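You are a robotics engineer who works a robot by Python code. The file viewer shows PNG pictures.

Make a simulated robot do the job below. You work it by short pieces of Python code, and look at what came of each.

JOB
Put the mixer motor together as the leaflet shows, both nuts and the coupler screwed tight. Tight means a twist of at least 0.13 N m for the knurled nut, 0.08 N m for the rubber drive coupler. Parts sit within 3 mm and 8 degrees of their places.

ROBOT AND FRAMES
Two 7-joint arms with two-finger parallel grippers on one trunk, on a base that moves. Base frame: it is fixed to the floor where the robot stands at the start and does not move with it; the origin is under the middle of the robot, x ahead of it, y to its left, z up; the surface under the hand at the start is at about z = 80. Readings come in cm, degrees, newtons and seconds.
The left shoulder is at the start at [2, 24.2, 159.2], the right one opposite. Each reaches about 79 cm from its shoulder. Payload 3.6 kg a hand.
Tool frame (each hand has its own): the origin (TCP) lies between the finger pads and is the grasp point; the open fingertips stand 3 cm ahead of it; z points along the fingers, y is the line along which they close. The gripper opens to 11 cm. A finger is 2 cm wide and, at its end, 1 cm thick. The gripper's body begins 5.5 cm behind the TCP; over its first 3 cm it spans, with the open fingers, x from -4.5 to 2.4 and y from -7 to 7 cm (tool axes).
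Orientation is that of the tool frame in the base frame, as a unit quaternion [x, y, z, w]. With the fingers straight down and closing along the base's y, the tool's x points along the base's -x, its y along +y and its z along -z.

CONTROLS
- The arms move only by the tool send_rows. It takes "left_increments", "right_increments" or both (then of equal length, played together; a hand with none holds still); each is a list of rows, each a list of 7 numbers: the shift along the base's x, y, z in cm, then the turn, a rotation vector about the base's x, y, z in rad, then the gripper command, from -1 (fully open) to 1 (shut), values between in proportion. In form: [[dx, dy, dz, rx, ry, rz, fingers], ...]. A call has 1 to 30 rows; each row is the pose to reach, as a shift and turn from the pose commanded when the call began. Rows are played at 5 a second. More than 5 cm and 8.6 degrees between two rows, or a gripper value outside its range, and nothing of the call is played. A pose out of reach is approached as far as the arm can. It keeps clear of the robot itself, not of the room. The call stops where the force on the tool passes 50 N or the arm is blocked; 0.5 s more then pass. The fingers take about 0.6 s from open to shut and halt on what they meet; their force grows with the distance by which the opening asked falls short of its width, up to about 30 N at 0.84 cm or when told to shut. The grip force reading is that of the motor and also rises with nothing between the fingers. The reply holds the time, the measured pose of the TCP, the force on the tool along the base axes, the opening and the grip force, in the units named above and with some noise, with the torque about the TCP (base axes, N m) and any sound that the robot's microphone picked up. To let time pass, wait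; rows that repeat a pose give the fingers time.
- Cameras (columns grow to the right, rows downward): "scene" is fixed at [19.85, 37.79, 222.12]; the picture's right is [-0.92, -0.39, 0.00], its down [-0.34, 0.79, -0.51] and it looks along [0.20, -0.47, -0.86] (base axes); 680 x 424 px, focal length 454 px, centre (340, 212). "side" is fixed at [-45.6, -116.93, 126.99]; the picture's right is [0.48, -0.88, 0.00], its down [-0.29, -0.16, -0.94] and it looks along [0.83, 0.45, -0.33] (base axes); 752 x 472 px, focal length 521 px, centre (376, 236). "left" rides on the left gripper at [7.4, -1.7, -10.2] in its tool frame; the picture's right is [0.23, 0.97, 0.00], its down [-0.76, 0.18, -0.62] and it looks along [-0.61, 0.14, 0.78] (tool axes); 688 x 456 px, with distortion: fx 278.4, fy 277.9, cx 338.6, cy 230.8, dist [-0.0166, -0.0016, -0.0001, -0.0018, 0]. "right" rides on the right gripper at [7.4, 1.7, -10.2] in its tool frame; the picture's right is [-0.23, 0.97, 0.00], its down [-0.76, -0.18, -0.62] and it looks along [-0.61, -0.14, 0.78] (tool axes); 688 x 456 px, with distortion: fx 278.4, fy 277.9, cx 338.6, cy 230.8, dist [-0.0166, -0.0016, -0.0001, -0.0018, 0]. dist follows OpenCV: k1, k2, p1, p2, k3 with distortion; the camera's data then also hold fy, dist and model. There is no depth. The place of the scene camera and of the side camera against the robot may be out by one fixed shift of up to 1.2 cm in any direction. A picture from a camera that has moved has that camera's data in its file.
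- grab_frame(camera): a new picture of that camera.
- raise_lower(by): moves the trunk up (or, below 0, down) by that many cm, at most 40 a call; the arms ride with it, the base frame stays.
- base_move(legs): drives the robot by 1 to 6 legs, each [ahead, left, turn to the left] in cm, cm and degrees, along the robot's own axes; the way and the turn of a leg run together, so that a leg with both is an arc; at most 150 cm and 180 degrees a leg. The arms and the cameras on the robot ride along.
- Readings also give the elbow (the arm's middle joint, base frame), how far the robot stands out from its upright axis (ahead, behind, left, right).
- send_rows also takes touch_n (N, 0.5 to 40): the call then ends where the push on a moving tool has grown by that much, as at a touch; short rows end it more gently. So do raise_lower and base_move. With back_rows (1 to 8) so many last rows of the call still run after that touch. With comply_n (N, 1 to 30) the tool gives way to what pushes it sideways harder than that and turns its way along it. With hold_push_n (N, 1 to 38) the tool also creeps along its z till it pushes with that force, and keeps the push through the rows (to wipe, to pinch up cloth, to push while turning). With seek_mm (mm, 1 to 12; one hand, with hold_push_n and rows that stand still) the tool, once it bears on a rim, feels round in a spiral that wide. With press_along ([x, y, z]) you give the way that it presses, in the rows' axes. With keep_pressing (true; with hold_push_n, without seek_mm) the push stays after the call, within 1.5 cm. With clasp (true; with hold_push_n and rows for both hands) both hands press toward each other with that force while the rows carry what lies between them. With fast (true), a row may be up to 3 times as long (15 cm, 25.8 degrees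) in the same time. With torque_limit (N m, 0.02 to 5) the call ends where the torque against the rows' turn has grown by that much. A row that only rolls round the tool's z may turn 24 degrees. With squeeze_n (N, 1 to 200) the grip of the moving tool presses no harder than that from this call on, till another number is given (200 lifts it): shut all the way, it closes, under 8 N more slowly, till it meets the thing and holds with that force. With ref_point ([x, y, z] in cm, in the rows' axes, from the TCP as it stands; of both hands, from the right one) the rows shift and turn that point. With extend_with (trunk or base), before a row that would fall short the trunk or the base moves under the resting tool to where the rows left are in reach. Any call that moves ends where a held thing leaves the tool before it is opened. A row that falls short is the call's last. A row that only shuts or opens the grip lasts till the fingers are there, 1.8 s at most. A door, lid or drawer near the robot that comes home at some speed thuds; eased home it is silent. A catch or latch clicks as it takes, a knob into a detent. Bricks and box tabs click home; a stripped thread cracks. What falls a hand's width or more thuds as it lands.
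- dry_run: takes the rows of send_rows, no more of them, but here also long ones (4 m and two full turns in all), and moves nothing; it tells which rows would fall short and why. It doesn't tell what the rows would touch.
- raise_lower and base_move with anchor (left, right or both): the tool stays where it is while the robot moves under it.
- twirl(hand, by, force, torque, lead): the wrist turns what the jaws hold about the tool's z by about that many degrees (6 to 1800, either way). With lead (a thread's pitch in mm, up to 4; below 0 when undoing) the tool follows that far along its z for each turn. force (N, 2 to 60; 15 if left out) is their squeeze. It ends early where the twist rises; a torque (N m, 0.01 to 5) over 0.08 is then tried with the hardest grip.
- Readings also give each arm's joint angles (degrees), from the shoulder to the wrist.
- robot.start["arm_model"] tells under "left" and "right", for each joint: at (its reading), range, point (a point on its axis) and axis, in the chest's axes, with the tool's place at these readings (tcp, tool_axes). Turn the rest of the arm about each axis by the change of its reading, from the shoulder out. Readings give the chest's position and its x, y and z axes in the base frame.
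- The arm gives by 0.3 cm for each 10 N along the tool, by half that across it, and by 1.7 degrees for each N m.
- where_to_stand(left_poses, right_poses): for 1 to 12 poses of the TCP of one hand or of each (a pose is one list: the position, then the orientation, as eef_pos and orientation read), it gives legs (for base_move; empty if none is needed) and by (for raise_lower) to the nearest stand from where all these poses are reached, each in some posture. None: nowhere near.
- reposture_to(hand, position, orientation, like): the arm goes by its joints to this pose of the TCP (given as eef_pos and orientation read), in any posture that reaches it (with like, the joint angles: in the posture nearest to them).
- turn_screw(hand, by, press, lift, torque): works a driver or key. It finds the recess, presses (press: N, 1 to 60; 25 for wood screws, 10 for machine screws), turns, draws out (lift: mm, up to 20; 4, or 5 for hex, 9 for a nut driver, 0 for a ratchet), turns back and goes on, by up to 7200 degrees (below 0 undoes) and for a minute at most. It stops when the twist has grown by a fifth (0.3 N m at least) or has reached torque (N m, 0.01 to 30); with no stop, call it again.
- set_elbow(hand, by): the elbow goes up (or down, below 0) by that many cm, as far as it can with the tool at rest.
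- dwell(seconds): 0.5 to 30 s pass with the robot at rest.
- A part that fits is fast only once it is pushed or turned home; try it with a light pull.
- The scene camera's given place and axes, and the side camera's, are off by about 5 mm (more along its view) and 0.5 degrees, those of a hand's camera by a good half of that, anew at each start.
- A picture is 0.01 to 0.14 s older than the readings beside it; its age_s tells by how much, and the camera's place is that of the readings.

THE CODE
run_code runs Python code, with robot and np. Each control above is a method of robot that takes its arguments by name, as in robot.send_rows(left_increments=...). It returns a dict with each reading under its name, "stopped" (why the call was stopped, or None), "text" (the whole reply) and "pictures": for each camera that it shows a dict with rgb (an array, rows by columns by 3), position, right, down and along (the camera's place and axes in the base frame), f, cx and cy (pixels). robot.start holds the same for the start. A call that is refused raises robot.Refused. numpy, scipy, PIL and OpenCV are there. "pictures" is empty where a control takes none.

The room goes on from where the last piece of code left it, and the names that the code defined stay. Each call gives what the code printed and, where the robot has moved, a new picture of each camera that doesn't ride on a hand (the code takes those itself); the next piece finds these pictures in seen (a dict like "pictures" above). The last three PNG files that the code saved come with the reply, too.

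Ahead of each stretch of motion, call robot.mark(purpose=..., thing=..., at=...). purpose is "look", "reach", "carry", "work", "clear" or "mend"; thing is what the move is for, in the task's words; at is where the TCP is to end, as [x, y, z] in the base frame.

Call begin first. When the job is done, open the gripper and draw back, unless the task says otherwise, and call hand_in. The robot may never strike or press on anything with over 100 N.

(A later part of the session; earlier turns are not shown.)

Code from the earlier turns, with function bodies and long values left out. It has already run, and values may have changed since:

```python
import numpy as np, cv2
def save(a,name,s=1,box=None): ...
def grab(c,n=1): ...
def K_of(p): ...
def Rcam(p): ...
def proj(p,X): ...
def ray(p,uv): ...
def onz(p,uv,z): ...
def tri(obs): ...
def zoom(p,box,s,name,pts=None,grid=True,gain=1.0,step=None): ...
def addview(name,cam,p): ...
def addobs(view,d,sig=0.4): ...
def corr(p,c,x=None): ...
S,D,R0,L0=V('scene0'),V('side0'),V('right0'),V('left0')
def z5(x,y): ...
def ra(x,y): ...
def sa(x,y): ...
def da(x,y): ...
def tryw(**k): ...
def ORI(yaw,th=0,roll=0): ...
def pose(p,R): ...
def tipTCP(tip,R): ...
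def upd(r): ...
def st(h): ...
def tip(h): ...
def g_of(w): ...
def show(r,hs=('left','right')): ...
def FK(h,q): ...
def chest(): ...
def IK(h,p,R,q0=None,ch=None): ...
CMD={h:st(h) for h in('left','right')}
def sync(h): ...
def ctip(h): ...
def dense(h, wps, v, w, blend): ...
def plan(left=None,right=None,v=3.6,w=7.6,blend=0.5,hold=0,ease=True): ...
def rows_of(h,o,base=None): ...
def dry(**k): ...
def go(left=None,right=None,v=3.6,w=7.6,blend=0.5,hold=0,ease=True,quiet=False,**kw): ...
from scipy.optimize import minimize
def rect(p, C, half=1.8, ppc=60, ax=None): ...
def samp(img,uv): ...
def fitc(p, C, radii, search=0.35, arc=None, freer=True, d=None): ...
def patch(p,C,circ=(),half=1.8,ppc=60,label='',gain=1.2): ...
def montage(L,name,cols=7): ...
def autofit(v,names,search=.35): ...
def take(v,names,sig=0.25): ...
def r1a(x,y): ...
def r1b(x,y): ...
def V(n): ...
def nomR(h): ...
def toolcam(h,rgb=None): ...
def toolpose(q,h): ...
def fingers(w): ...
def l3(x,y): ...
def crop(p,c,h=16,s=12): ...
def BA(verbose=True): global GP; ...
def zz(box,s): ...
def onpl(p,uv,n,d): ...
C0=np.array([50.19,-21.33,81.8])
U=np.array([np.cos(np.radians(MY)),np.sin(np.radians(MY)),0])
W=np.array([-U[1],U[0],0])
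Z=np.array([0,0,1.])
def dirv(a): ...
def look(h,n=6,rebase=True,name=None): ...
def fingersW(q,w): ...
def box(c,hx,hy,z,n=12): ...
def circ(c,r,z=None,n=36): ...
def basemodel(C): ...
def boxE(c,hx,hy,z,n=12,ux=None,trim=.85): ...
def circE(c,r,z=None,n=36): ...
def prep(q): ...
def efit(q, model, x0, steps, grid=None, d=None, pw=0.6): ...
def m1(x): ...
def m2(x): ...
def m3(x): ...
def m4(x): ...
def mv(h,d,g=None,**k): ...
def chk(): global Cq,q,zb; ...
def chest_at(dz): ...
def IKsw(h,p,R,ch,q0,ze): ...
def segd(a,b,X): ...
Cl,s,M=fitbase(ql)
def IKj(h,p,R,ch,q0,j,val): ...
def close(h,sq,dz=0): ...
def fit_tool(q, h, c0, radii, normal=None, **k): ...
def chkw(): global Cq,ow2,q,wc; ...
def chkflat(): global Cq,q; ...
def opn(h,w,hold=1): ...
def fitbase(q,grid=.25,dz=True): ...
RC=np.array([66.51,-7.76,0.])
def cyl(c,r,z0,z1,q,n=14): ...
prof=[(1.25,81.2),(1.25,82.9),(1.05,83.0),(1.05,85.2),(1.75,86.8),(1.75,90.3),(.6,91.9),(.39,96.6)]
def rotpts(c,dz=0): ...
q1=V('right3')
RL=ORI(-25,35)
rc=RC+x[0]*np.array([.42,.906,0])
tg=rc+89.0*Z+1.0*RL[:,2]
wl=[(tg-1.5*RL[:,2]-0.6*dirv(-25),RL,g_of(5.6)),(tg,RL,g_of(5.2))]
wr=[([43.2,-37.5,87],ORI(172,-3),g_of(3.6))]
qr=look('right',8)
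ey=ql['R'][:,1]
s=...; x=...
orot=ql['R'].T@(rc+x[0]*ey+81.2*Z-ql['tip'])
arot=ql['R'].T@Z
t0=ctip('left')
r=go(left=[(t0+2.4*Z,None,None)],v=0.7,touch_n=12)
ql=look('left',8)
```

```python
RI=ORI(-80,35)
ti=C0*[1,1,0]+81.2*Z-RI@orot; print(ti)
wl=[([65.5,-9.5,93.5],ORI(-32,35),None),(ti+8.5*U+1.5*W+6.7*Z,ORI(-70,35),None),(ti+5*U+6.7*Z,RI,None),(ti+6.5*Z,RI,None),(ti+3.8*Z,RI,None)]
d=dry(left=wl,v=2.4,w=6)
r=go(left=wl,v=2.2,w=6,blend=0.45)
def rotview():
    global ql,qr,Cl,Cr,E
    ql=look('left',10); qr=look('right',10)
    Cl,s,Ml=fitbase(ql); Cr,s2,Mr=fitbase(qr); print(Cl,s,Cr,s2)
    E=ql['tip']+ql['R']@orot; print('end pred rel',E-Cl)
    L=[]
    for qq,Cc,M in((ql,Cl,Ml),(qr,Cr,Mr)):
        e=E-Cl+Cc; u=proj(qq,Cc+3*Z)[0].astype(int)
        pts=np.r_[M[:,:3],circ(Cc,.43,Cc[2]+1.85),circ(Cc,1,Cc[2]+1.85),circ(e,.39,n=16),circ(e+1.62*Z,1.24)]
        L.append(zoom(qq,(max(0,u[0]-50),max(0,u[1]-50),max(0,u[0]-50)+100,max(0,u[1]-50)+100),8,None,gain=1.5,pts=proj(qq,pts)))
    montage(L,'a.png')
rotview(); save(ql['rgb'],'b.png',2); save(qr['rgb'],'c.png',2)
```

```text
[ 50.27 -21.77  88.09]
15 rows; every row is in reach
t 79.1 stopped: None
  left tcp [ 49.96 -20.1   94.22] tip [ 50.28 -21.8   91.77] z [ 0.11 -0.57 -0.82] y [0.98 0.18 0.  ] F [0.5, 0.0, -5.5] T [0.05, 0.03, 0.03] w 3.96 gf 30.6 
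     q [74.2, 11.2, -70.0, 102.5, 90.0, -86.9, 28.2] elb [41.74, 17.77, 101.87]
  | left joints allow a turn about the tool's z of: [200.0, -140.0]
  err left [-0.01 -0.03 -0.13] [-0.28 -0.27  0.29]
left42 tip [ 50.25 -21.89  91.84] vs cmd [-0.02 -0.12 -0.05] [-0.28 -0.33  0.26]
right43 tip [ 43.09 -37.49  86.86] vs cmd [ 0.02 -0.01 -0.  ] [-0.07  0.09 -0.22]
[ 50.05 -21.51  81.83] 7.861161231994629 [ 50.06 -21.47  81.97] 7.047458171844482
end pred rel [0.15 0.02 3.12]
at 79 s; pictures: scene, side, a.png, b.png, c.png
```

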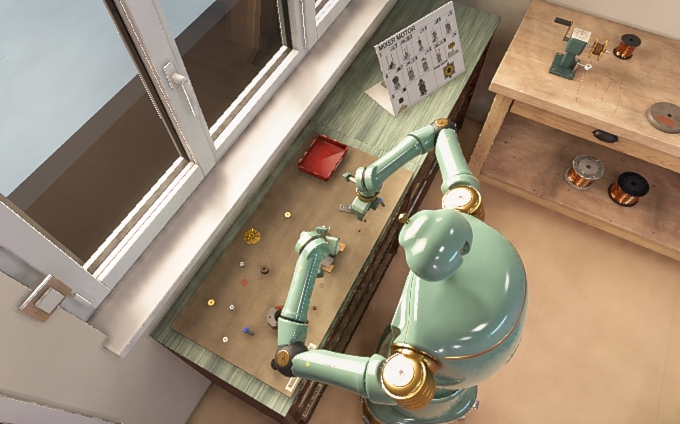

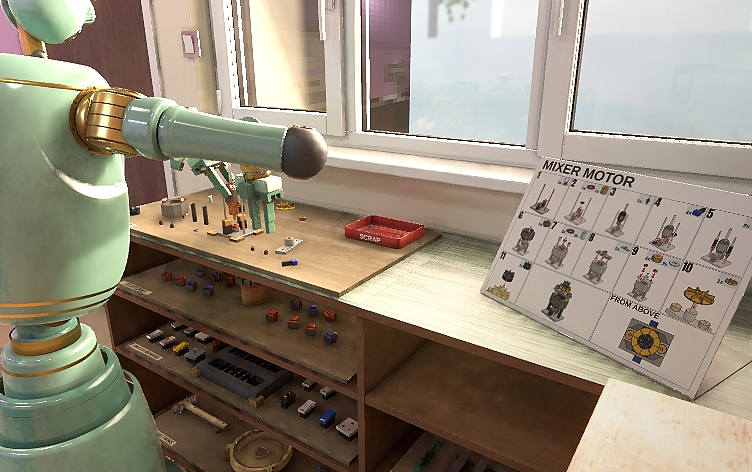

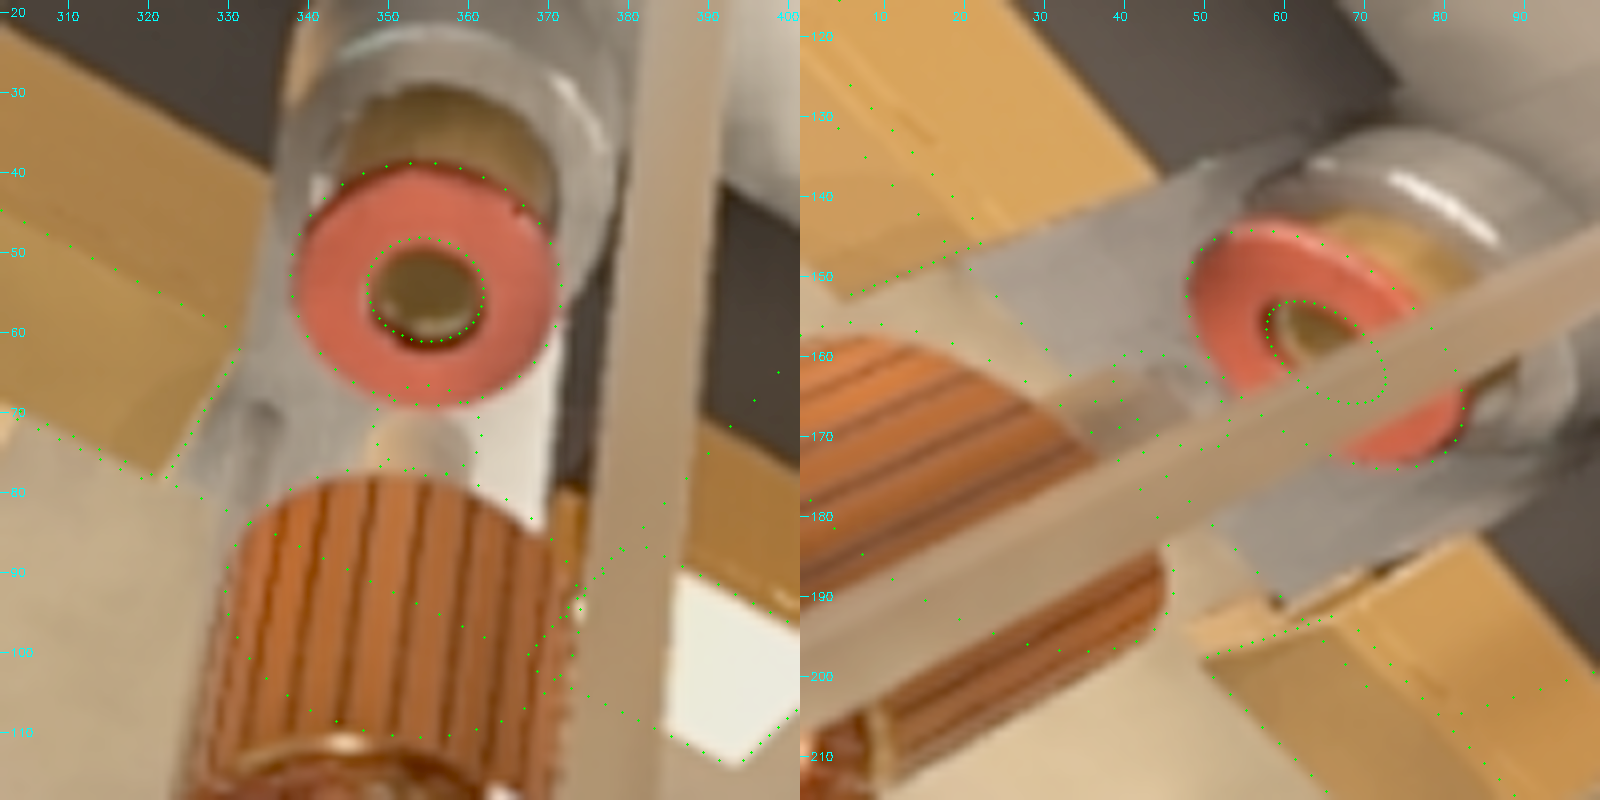

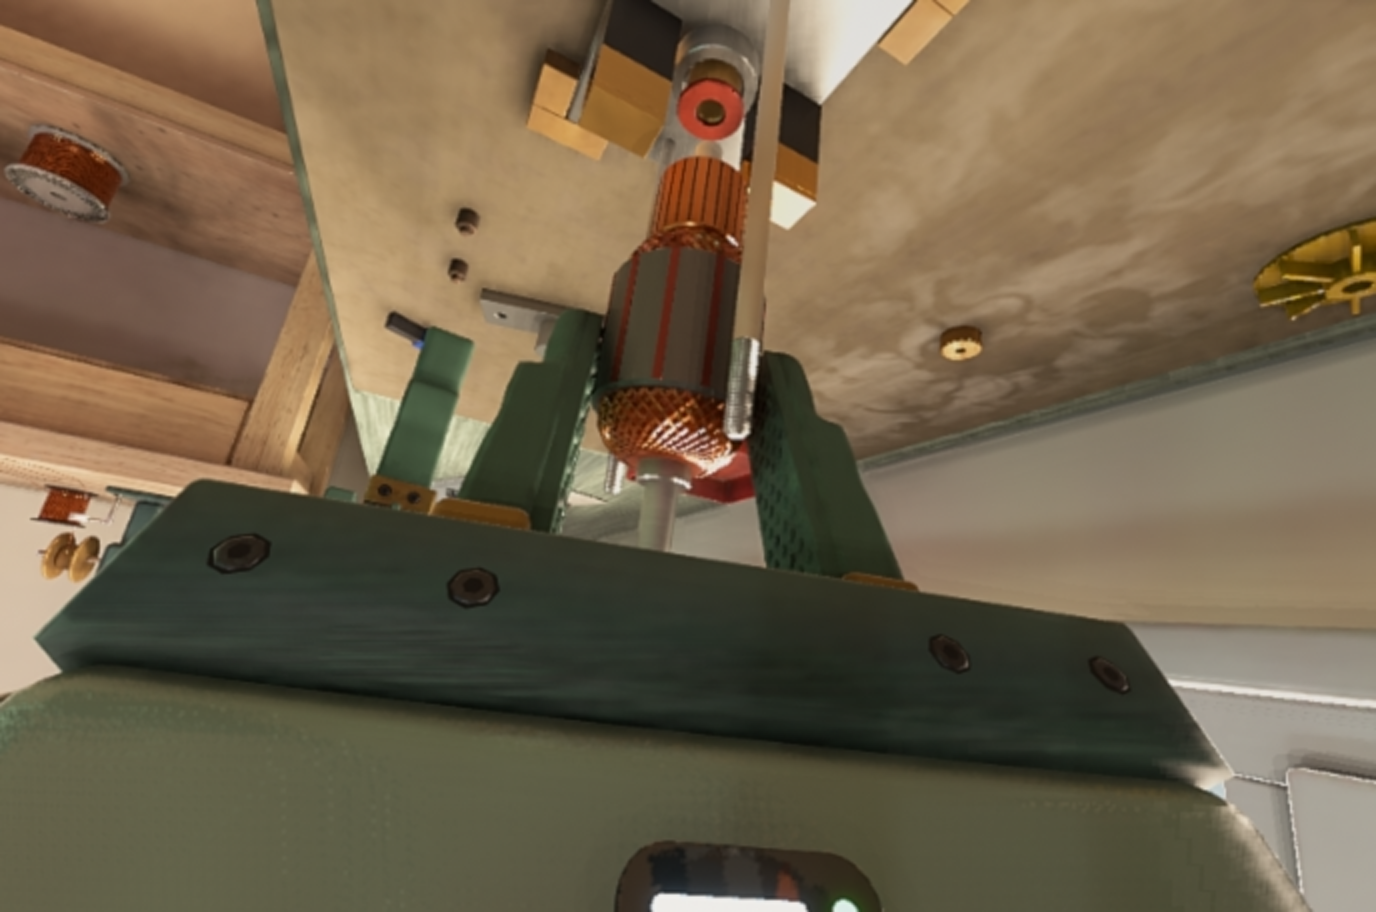

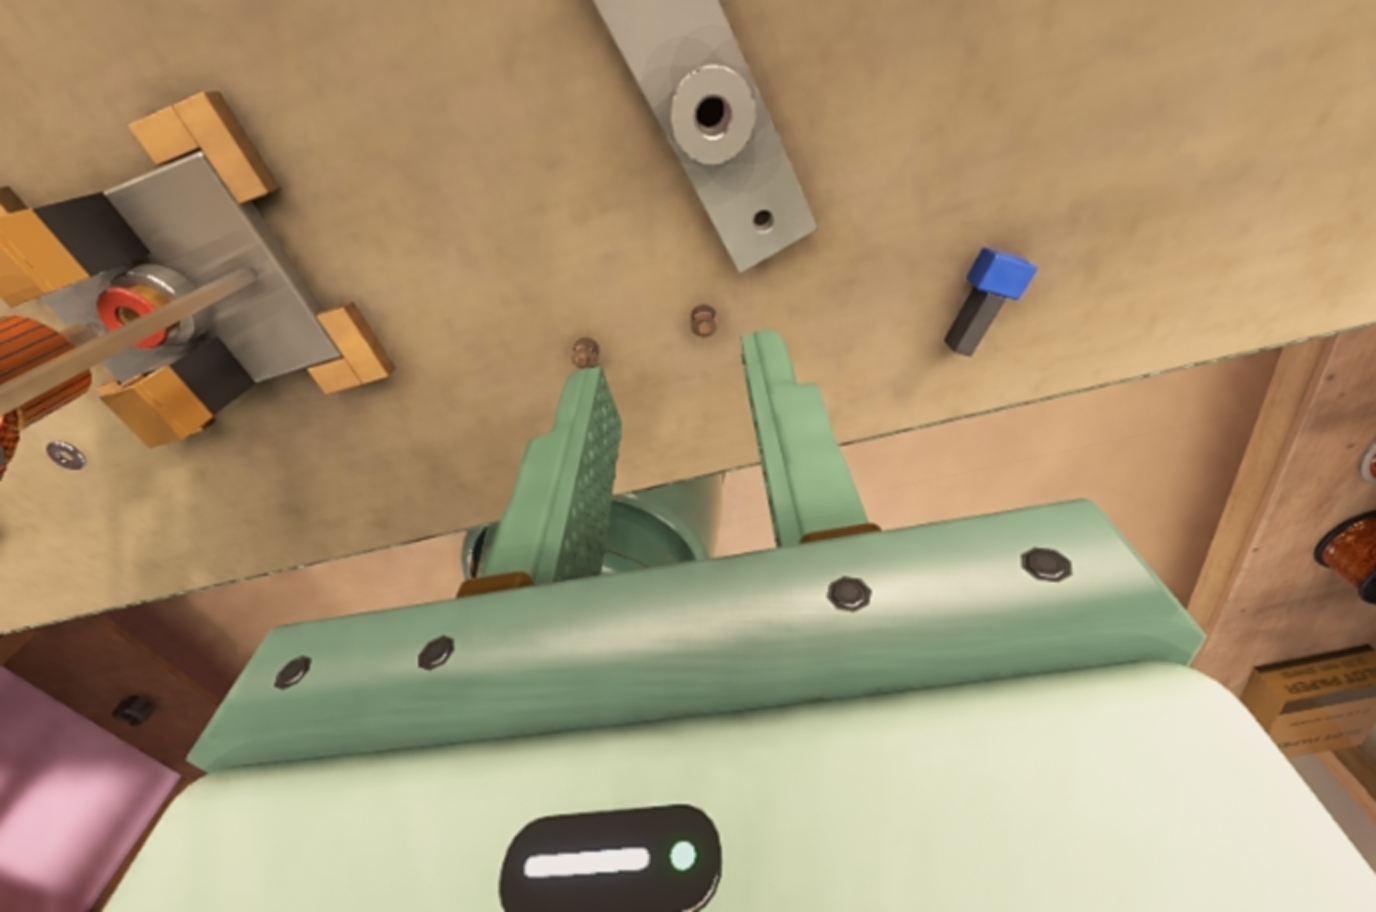

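```python
def arcE(c,r,q,half=75,n=24,far=False):
    d=q['position']-c; a=np.arctan2(d[1],d[0])+(np.pi if far else 0)+np.radians(np.linspace(-half,half,n)); N=np.c_[np.cos(a),np.sin(a),0*a]
    return np.c_[c+r*N,N]
def joint(views,model,x0,steps):
    fs=[]
    for qq,ref in views:
        prep(qq); M=model(np.array(x0,float),qq,ref); uv=proj(qq,M[:,:3]); ok=(uv[:,0]>3)&(uv[:,0]<684)&(uv[:,1]>3)&(uv[:,1]<452)
        ok[ok]=qq['green'][uv[ok,1].round().astype(int),uv[ok,0].round().astype(int)]==0
        fs.append((qq,ref,ok,0.7*np.linalg.norm(M[:,:3].mean(0)-qq['position'])/qq['f']))
    def f(x):
        t=0
        for qq,ref,ok,dd in fs:
            M=model(x,qq,ref)[ok]; n=len(M); v=samp(qq['up'],(proj(qq,np.r_[M[:,:3]+dd*M[:,3:],M[:,:3]-dd*M[:,3:]])+.5)*2-.5)
            t-=np.mean(np.linalg.norm(v[:n]-v[n:],axis=1)**.6)
        return t
    x=np.array(x0,float)
    for k in range(3): s=minimize(f,x,method='Nelder-Mead',options=dict(initial_simplex=np.vstack([x,x+np.diag(steps)/(k+1)]),xatol=1e-3,fatol=1e-4)); x=s.x
    return x,-s.fun
def commut(x,qq,ref):
    c=ref+x[:3]; return np.r_[arcE(c,x[3],qq),cyl(c,x[3],c[2]+.1,c[2]+1.6,qq,10)]
wl_,rs,s=fitc(ql,Cl+1.85*Z,[.43,1.0],search=.12); print(wl_-Cl,rs)
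wr_,rs,s=fitc(qr,Cr+1.85*Z,[.43,1.0],search=.12); print(wr_-Cr,rs)
x,s=joint([(ql,Cl),(qr,Cr)],commut,np.r_[E-Cl+1.62*Z,1.24],[.04]*4); print(x,s)
aim=((wl_-Cl)+(wr_-Cr))/4; aim[2]=0; print('aim',aim)
orot=ql['R'].T@(Cl+x[:3]-1.62*Z-ql['tip'])
t0=ctip('left')+np.r_[aim[:2]-x[:2],0]
dzz=x[2]-1.45-1.85-0.25; print(dzz)
r=go(left=[(t0-0.3*Z,None,None),(t0-dzz*Z,None,None)],v=0.3,touch_n=3)
rotview()
x,s=joint([(ql,Cl),(qr,Cr)],commut,np.r_[E-Cl+1.62*Z,1.24],[.04]*4); print(x,s)
```

```text
[ 0.05 -0.07  1.85] [0.44 0.97]
[0.07 0.01 1.85] [0.42 0.99]
[0.11 0.03 4.87 1.25] 23.26755142211914
aim [ 0.03 -0.01  0.  ]
1.3171106125511538
t 80.9 stopped: None
  left tcp [ 49.94 -20.15  93.03] tip [ 50.26 -21.85  90.58] z [ 0.11 -0.57 -0.82] y [0.98 0.18 0.  ] F [-0.5, -0.5, -4.2] T [0.05, -0.02, 0.02] w 3.96 gf 30.8 
     q [72.7, 11.1, -70.6, 102.0, 88.2, -85.8, 27.2] elb [41.43, 17.62, 101.36]
  | left joints allow a turn about the tool's z of: [200.0, -140.0]
  err left [0.09 0.08 0.05] [0.   0.06 0.03]
left44 tip [ 50.17 -21.87  90.5 ] vs cmd [-0.    0.06 -0.02] [0.01 0.12 0.06]
right45 tip [ 43.09 -37.48  86.85] vs cmd [-0.    0.01 -0.01] [-0.05  0.06 -0.15]
[ 50.04 -21.38  81.74] 7.948025226593018 [ 50.06 -21.33  81.89] 7.190670013427734
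end pred rel [ 0.03 -0.08  1.99]
[ 0.04 -0.09  3.61  1.26] 22.17577362060547
at 81 s; pictures: scene, side, a.png
```

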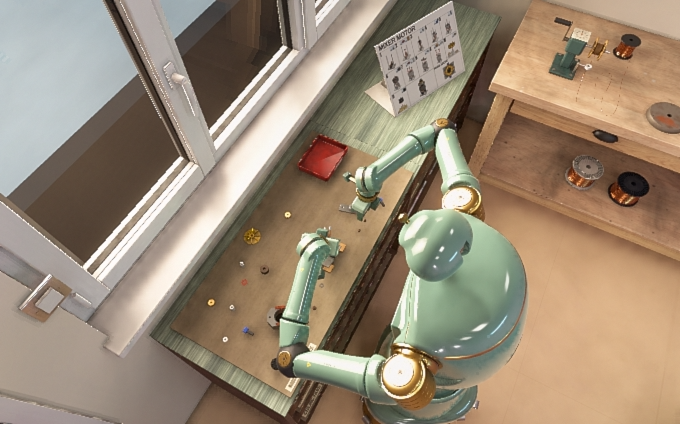

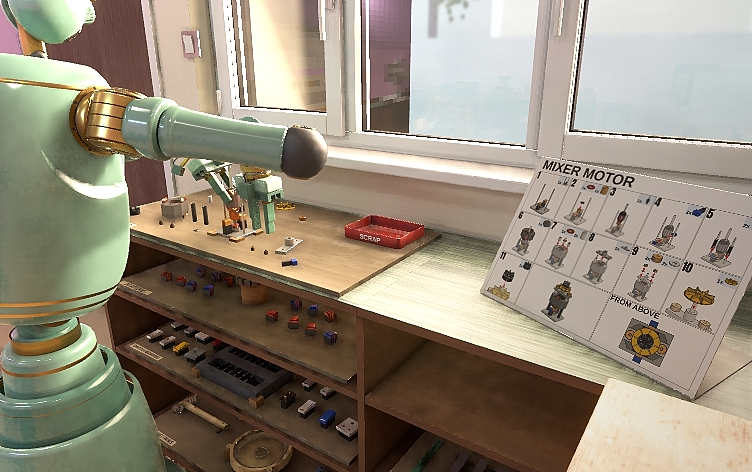

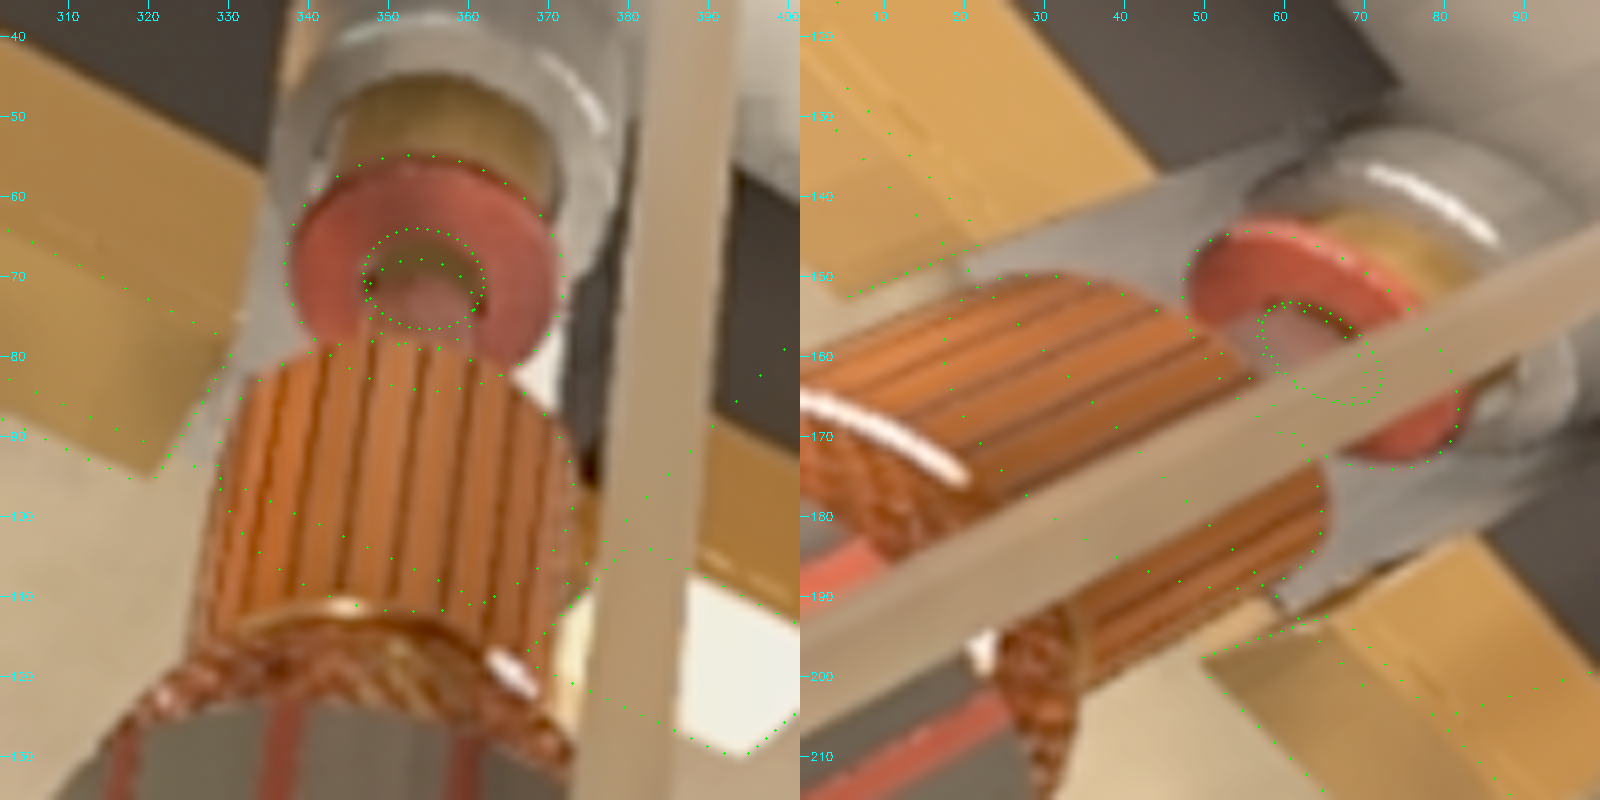

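```python
t0=ctip('left')+[-0.01,0.06,0]
r=go(left=[(t0-0.05*Z,None,None),(t0-0.9*Z,None,None)],v=0.1,touch_n=3,blend=0.3)
rotview()
x,s=joint([(ql,Cl),(qr,Cr)],commut,np.r_[E-Cl+1.62*Z,1.24],[.04]*4); print(x,s)
```

```text
t 83.6 stopped: None
  left tcp [ 49.96 -20.24  91.98] tip [ 50.28 -21.94  89.53] z [ 0.11 -0.57 -0.82] y [0.98 0.18 0.  ] F [-0.4, -0.7, -3.7] T [0.07, 0.0, -0.01] w 3.96 gf 30.2 
     q [71.4, 11.4, -70.9, 101.9, 86.9, -84.8, 26.3] elb [41.21, 18.06, 100.31]
  | left joints allow a turn about the tool's z of: [200.0, -140.0]
  err left [ 0.12 -0.13 -0.07] [-0.    0.02  0.01]
left46 tip [ 50.15 -21.76  89.54] vs cmd [-0.01  0.06 -0.07] [-0.02 -0.02  0.04]
right47 tip [ 43.1  -37.49  86.85] vs cmd [ 0.01 -0.01  0.  ] [-0.03  0.05 -0.1 ]
[ 50.07 -21.39  81.82] 7.694395065307617 [ 50.07 -21.34  81.92] 7.381860733032227
end pred rel [-0.01  0.04  0.94]
[-0.    0.06  2.52  1.26] 22.222444534301758
at 84 s; pictures: scene, side, a.png
```

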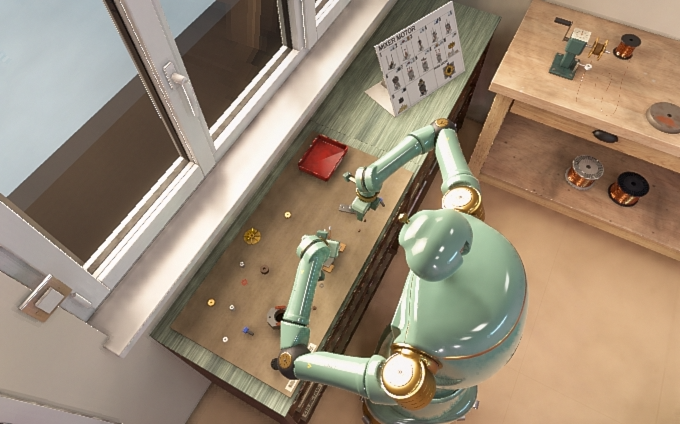

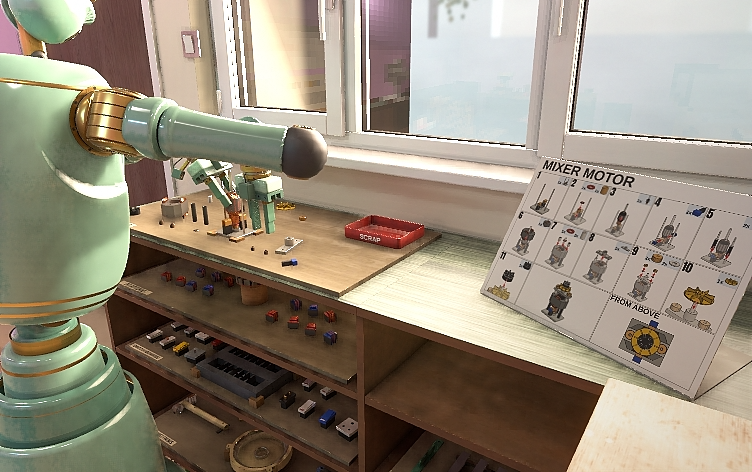

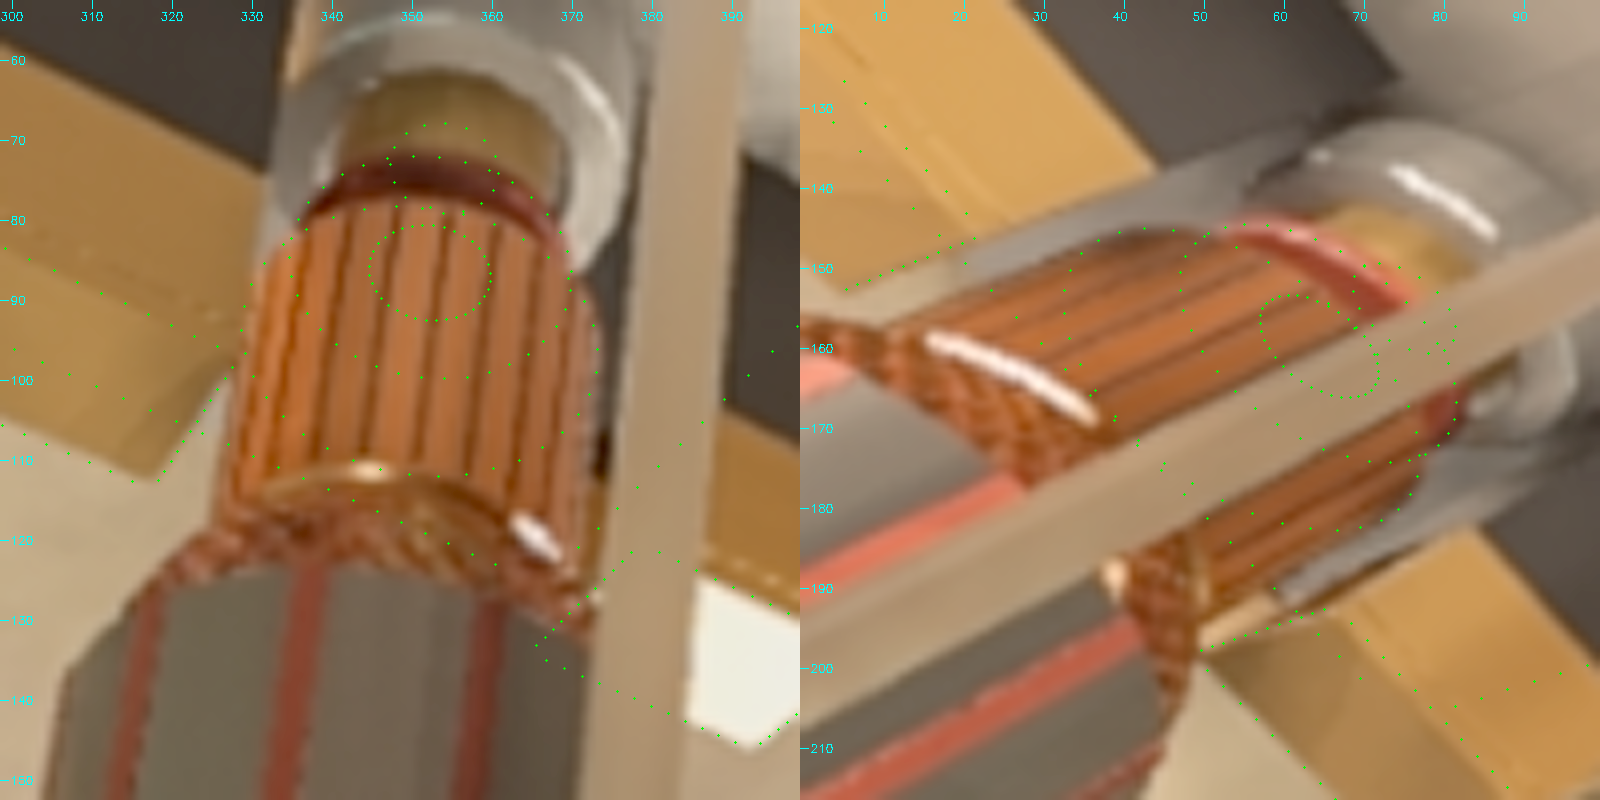

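```python
r=mv('left',[0,-0.01,-1.0],v=0.12,touch_n=7)
rotview()
x,s=joint([(ql,Cl),(qr,Cr)],commut,np.r_[E-Cl+1.62*Z,1.24],[.04]*4); print(x,s)
```

```text
t 86.4 stopped: stopped in row 11 (left hand): the force on the tool changed by as much as was asked; the commanded pose now lies on the row's line, as far along as the tool got
  left tcp [ 50.01 -20.12  91.46] tip [ 50.32 -21.82  89.01] z [ 0.1  -0.57 -0.82] y [0.98 0.18 0.  ] F [-0.4, -0.6, -4.3] T [0.08, 0.05, -0.01] w 3.96 gf 30.0 
     q [71.0, 11.3, -71.2, 101.1, 86.5, -84.3, 25.5] elb [40.85, 17.93, 100.15]
  | left joints allow a turn about the tool's z of: [190.0, -140.0]
  | stopped in row 11 (left hand): the force on the tool changed by as much as was asked; the commanded pose now lies on the row's line, as far along as the tool got
  err left [0. 0. 0.] [0. 0. 0.]
left48 tip [ 50.3  -21.84  88.85] vs cmd [-0.02 -0.02 -0.16] [ 0.01 -0.01 -0.07]
right49 tip [ 43.08 -37.48  86.86] vs cmd [-0.02  0.01  0.01] [-0.02  0.02 -0.07]
[ 50.06 -21.28  81.82] 7.750606060028076 [ 50.07 -21.36  81.92] 7.261984825134277
end pred rel [ 0.12 -0.12  0.26]
[ 0.09 -0.01  1.91  1.23] 19.504688262939453
at 86 s; pictures: scene, side, a.png
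```

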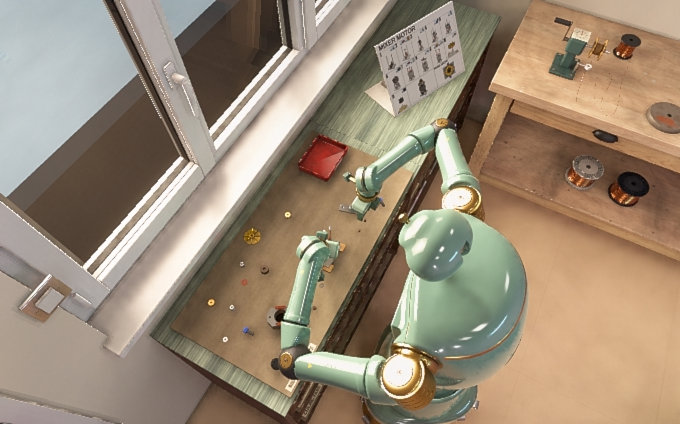

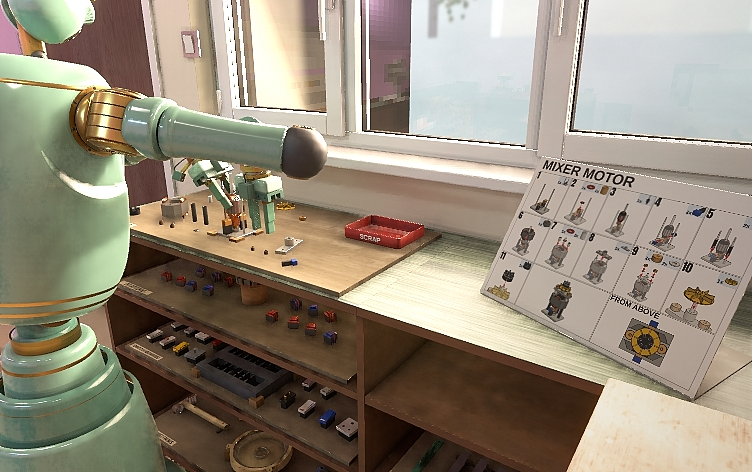

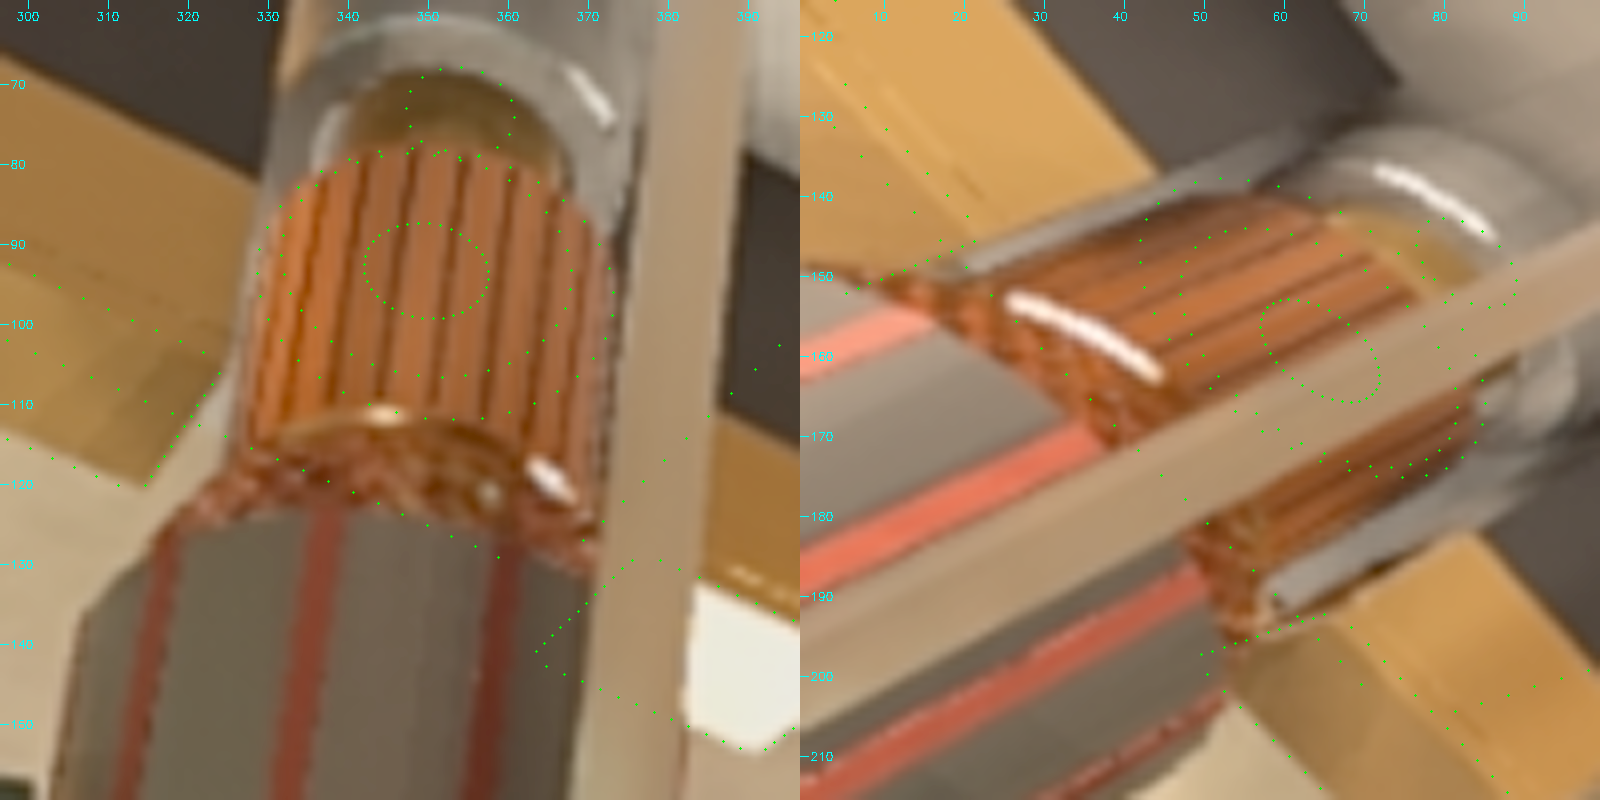

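```python
robot.mark(purpose="work",thing="rotor",at=list(CMD['left'][0]))
r=mv('left',[0,0,-0.45],v=0.2,hold=2)
robot.mark(purpose="clear",thing="rotor",at=[56,0,96])
t0=ctip('left')+0.35*Z
r=go(left=[(t0,None,None),(t0,None,g_of(5.0))],v=0.4,blend=0,ease=False,hold=1,quiet=True)
RL2=ORI(-183,18)
robot.mark(purpose="reach",thing="carbon brush",at=[63.3,12.4,84.4])
wl=[(t0-3.5*RI[:,2]+0.5*Z,None,None),([51,-12,95],ORI(-95,30),g_of(4.5)),([58,4,93],ORI(-150,22),None),([62.5,12.2,85],RL2,g_of(3.4))]
d=dry(left=wl)
if 'every row is in reach' in d['text']:
    r=go(left=wl,v=3,blend=0.7)
ql=look('left',10); qr=look('right',10)
A=[zoom(ql,(280,100,400,220),7,None,gain=1.5),zoom(qr,(440,100,560,220),7,None,gain=1.5)]
montage(A,'a.png'); save(qr['rgb'],'b.png',2)
```

```text
t 87.8 stopped: None
  left tcp [ 50.02 -20.13  91.4 ] tip [ 50.34 -21.85  88.96] z [ 0.11 -0.57 -0.81] y [0.98 0.18 0.01] F [0.4, 0.3, 7.5] T [-0.01, -0.07, 0.04] w 3.96 gf 30.6 
     q [70.6, 11.6, -71.0, 101.4, 86.0, -83.8, 25.1] elb [40.67, 17.98, 100.1]
  | left joints allow a turn about the tool's z of: [190.0, -150.0]
  err left [0.03 0.01 0.55] [-0.41 -0.31 -0.06]
18 rows; every row is in reach
t 93.0 stopped: None
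  left tcp [63.43 12.23 87.92] tip [62.51 12.28 85.07] z [-0.31  0.02 -0.95] y [-0.06 -1.    0.  ] F [0.1, 0.2, -0.4] T [0.0, -0.01, 0.04] w 3.48 gf 0.1 
     q [80.0, 19.1, -61.7, 51.2, 124.7, -142.3, -100.0] elb [42.44, 22.1, 105.58]
  | left joints allow a turn about the tool's z of: [80.0, -300.0]
  err left [0.   0.08 0.07] [-0.07 -0.04 -0.36]
left50 tip [62.56 12.36 85.  ] vs cmd [0.06 0.16 0.  ] [ 0.01  0.02 -0.45]
right51 tip [ 43.1  -37.47  86.84] vs cmd [ 0.02  0.01 -0.02] [-0.02  0.04 -0.05]
at 93 s; pictures: scene, side, a.png, b.png
```

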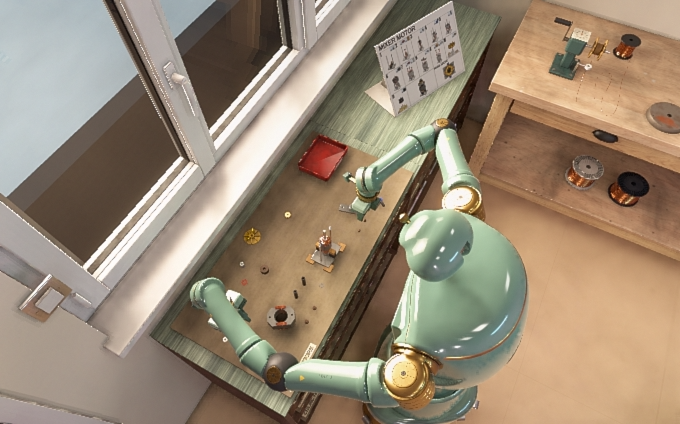

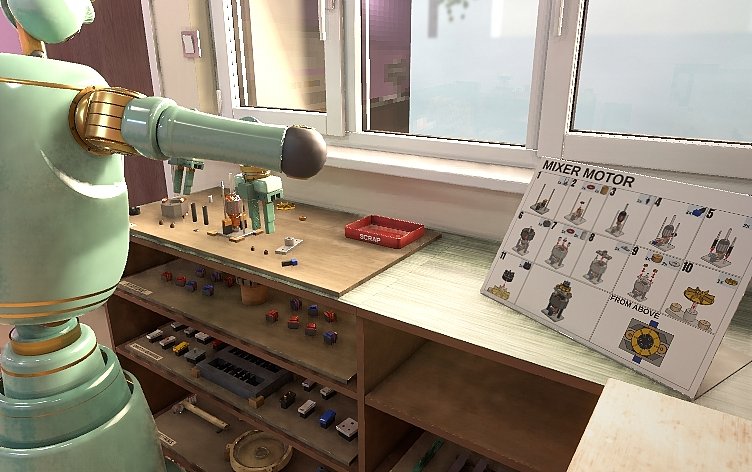

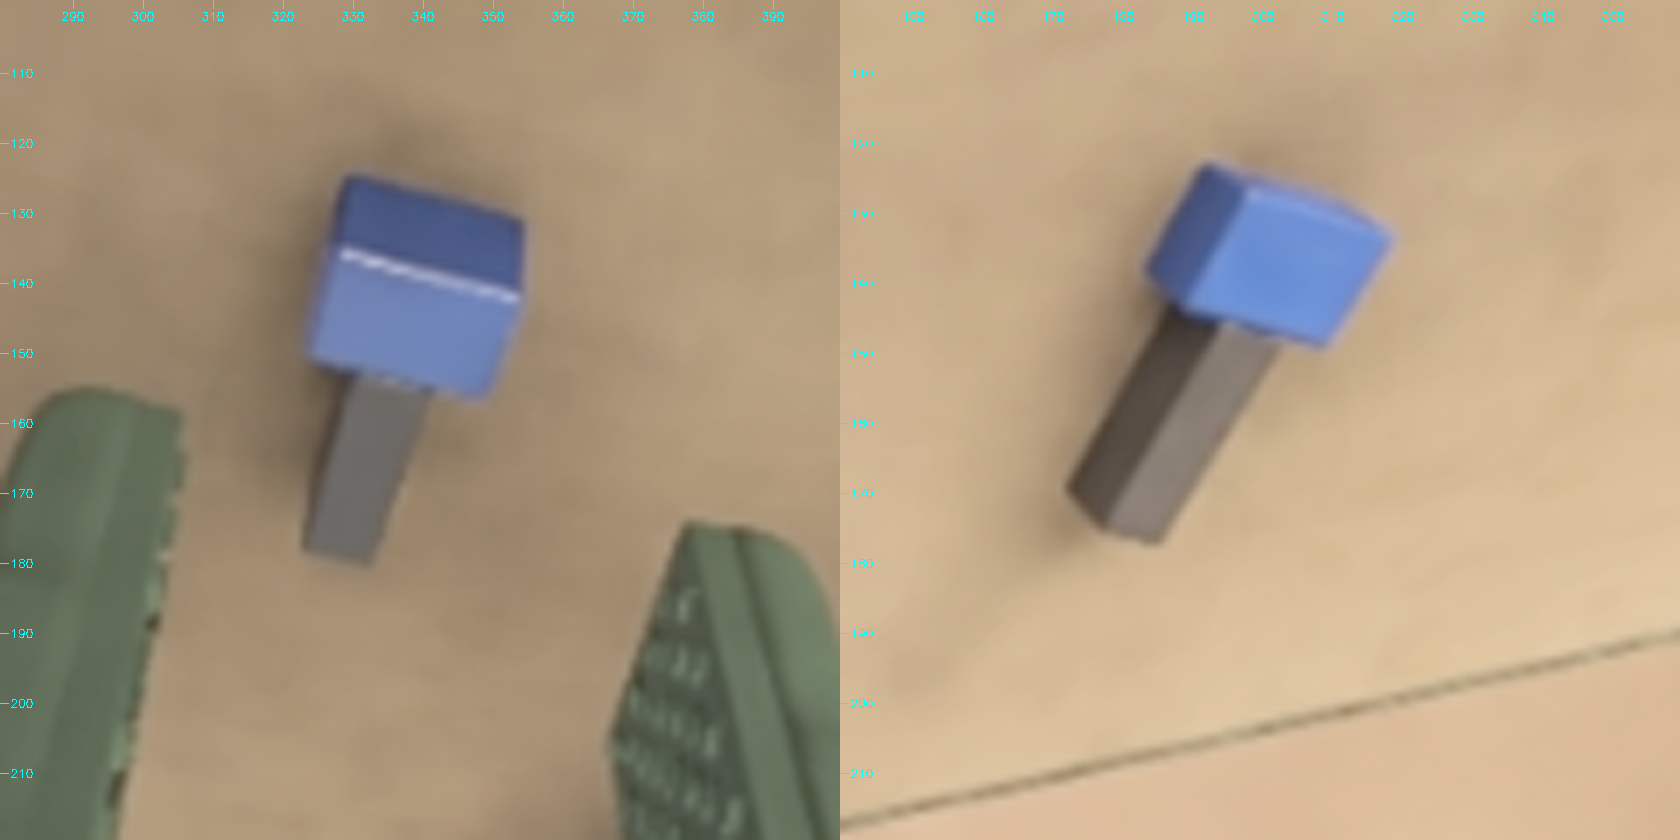

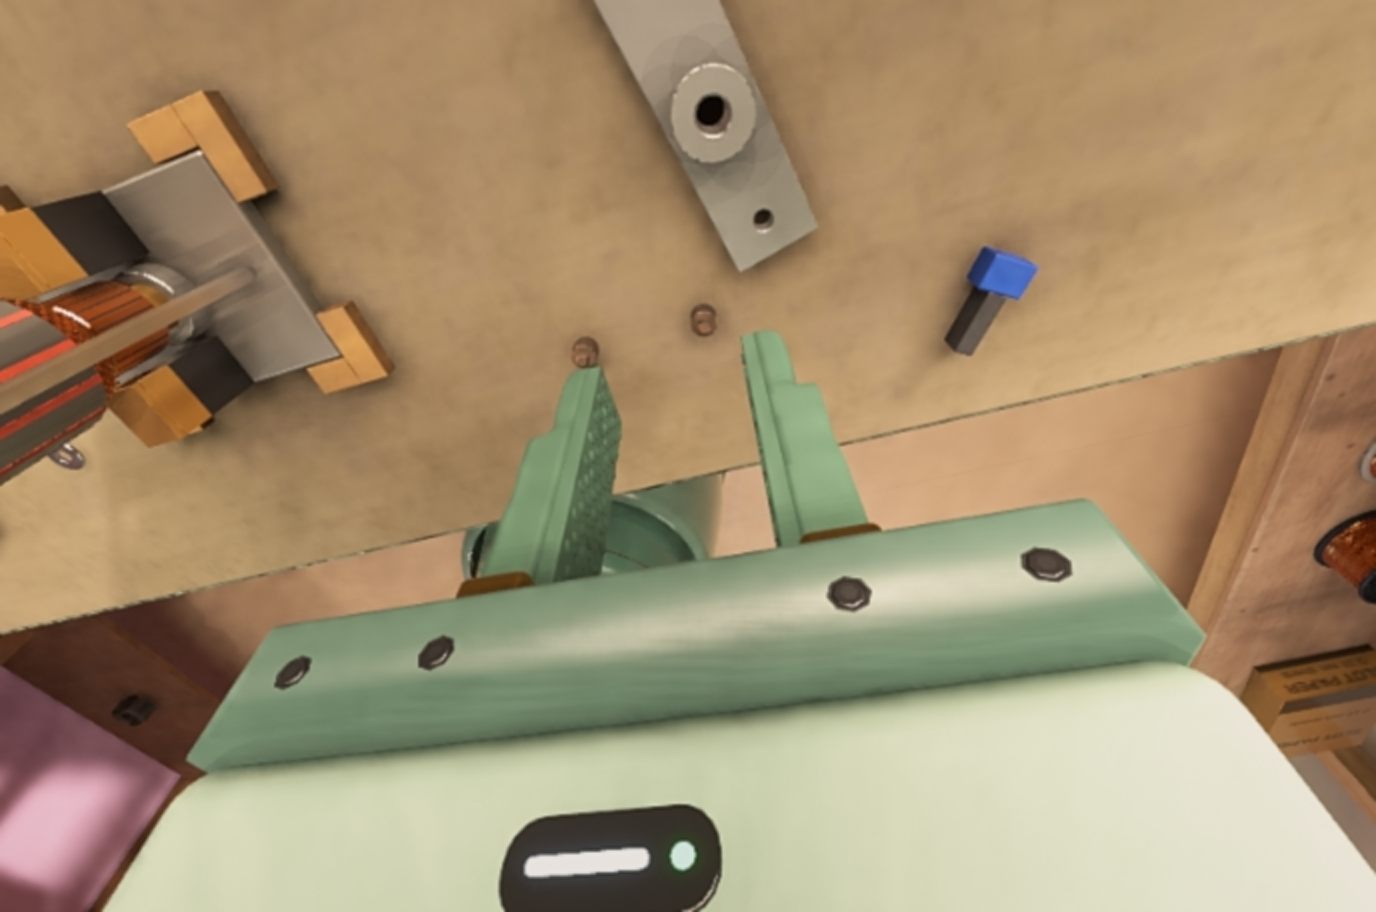

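```python
A=[zoom(V('right36'),(460,140,550,230),8,None,gain=1.5),zoom(V('right12'),(570,255,660,345),8,None,gain=1.5)]
B=[zoom(V('left3'),(450,105,510,165),12,None,gain=1.5),zoom(D,(270,245,310,275),18,None,gain=1.3)]
montage(A+B,'a.png',2)
```

```text
at 93 s; pictures: a.png
```

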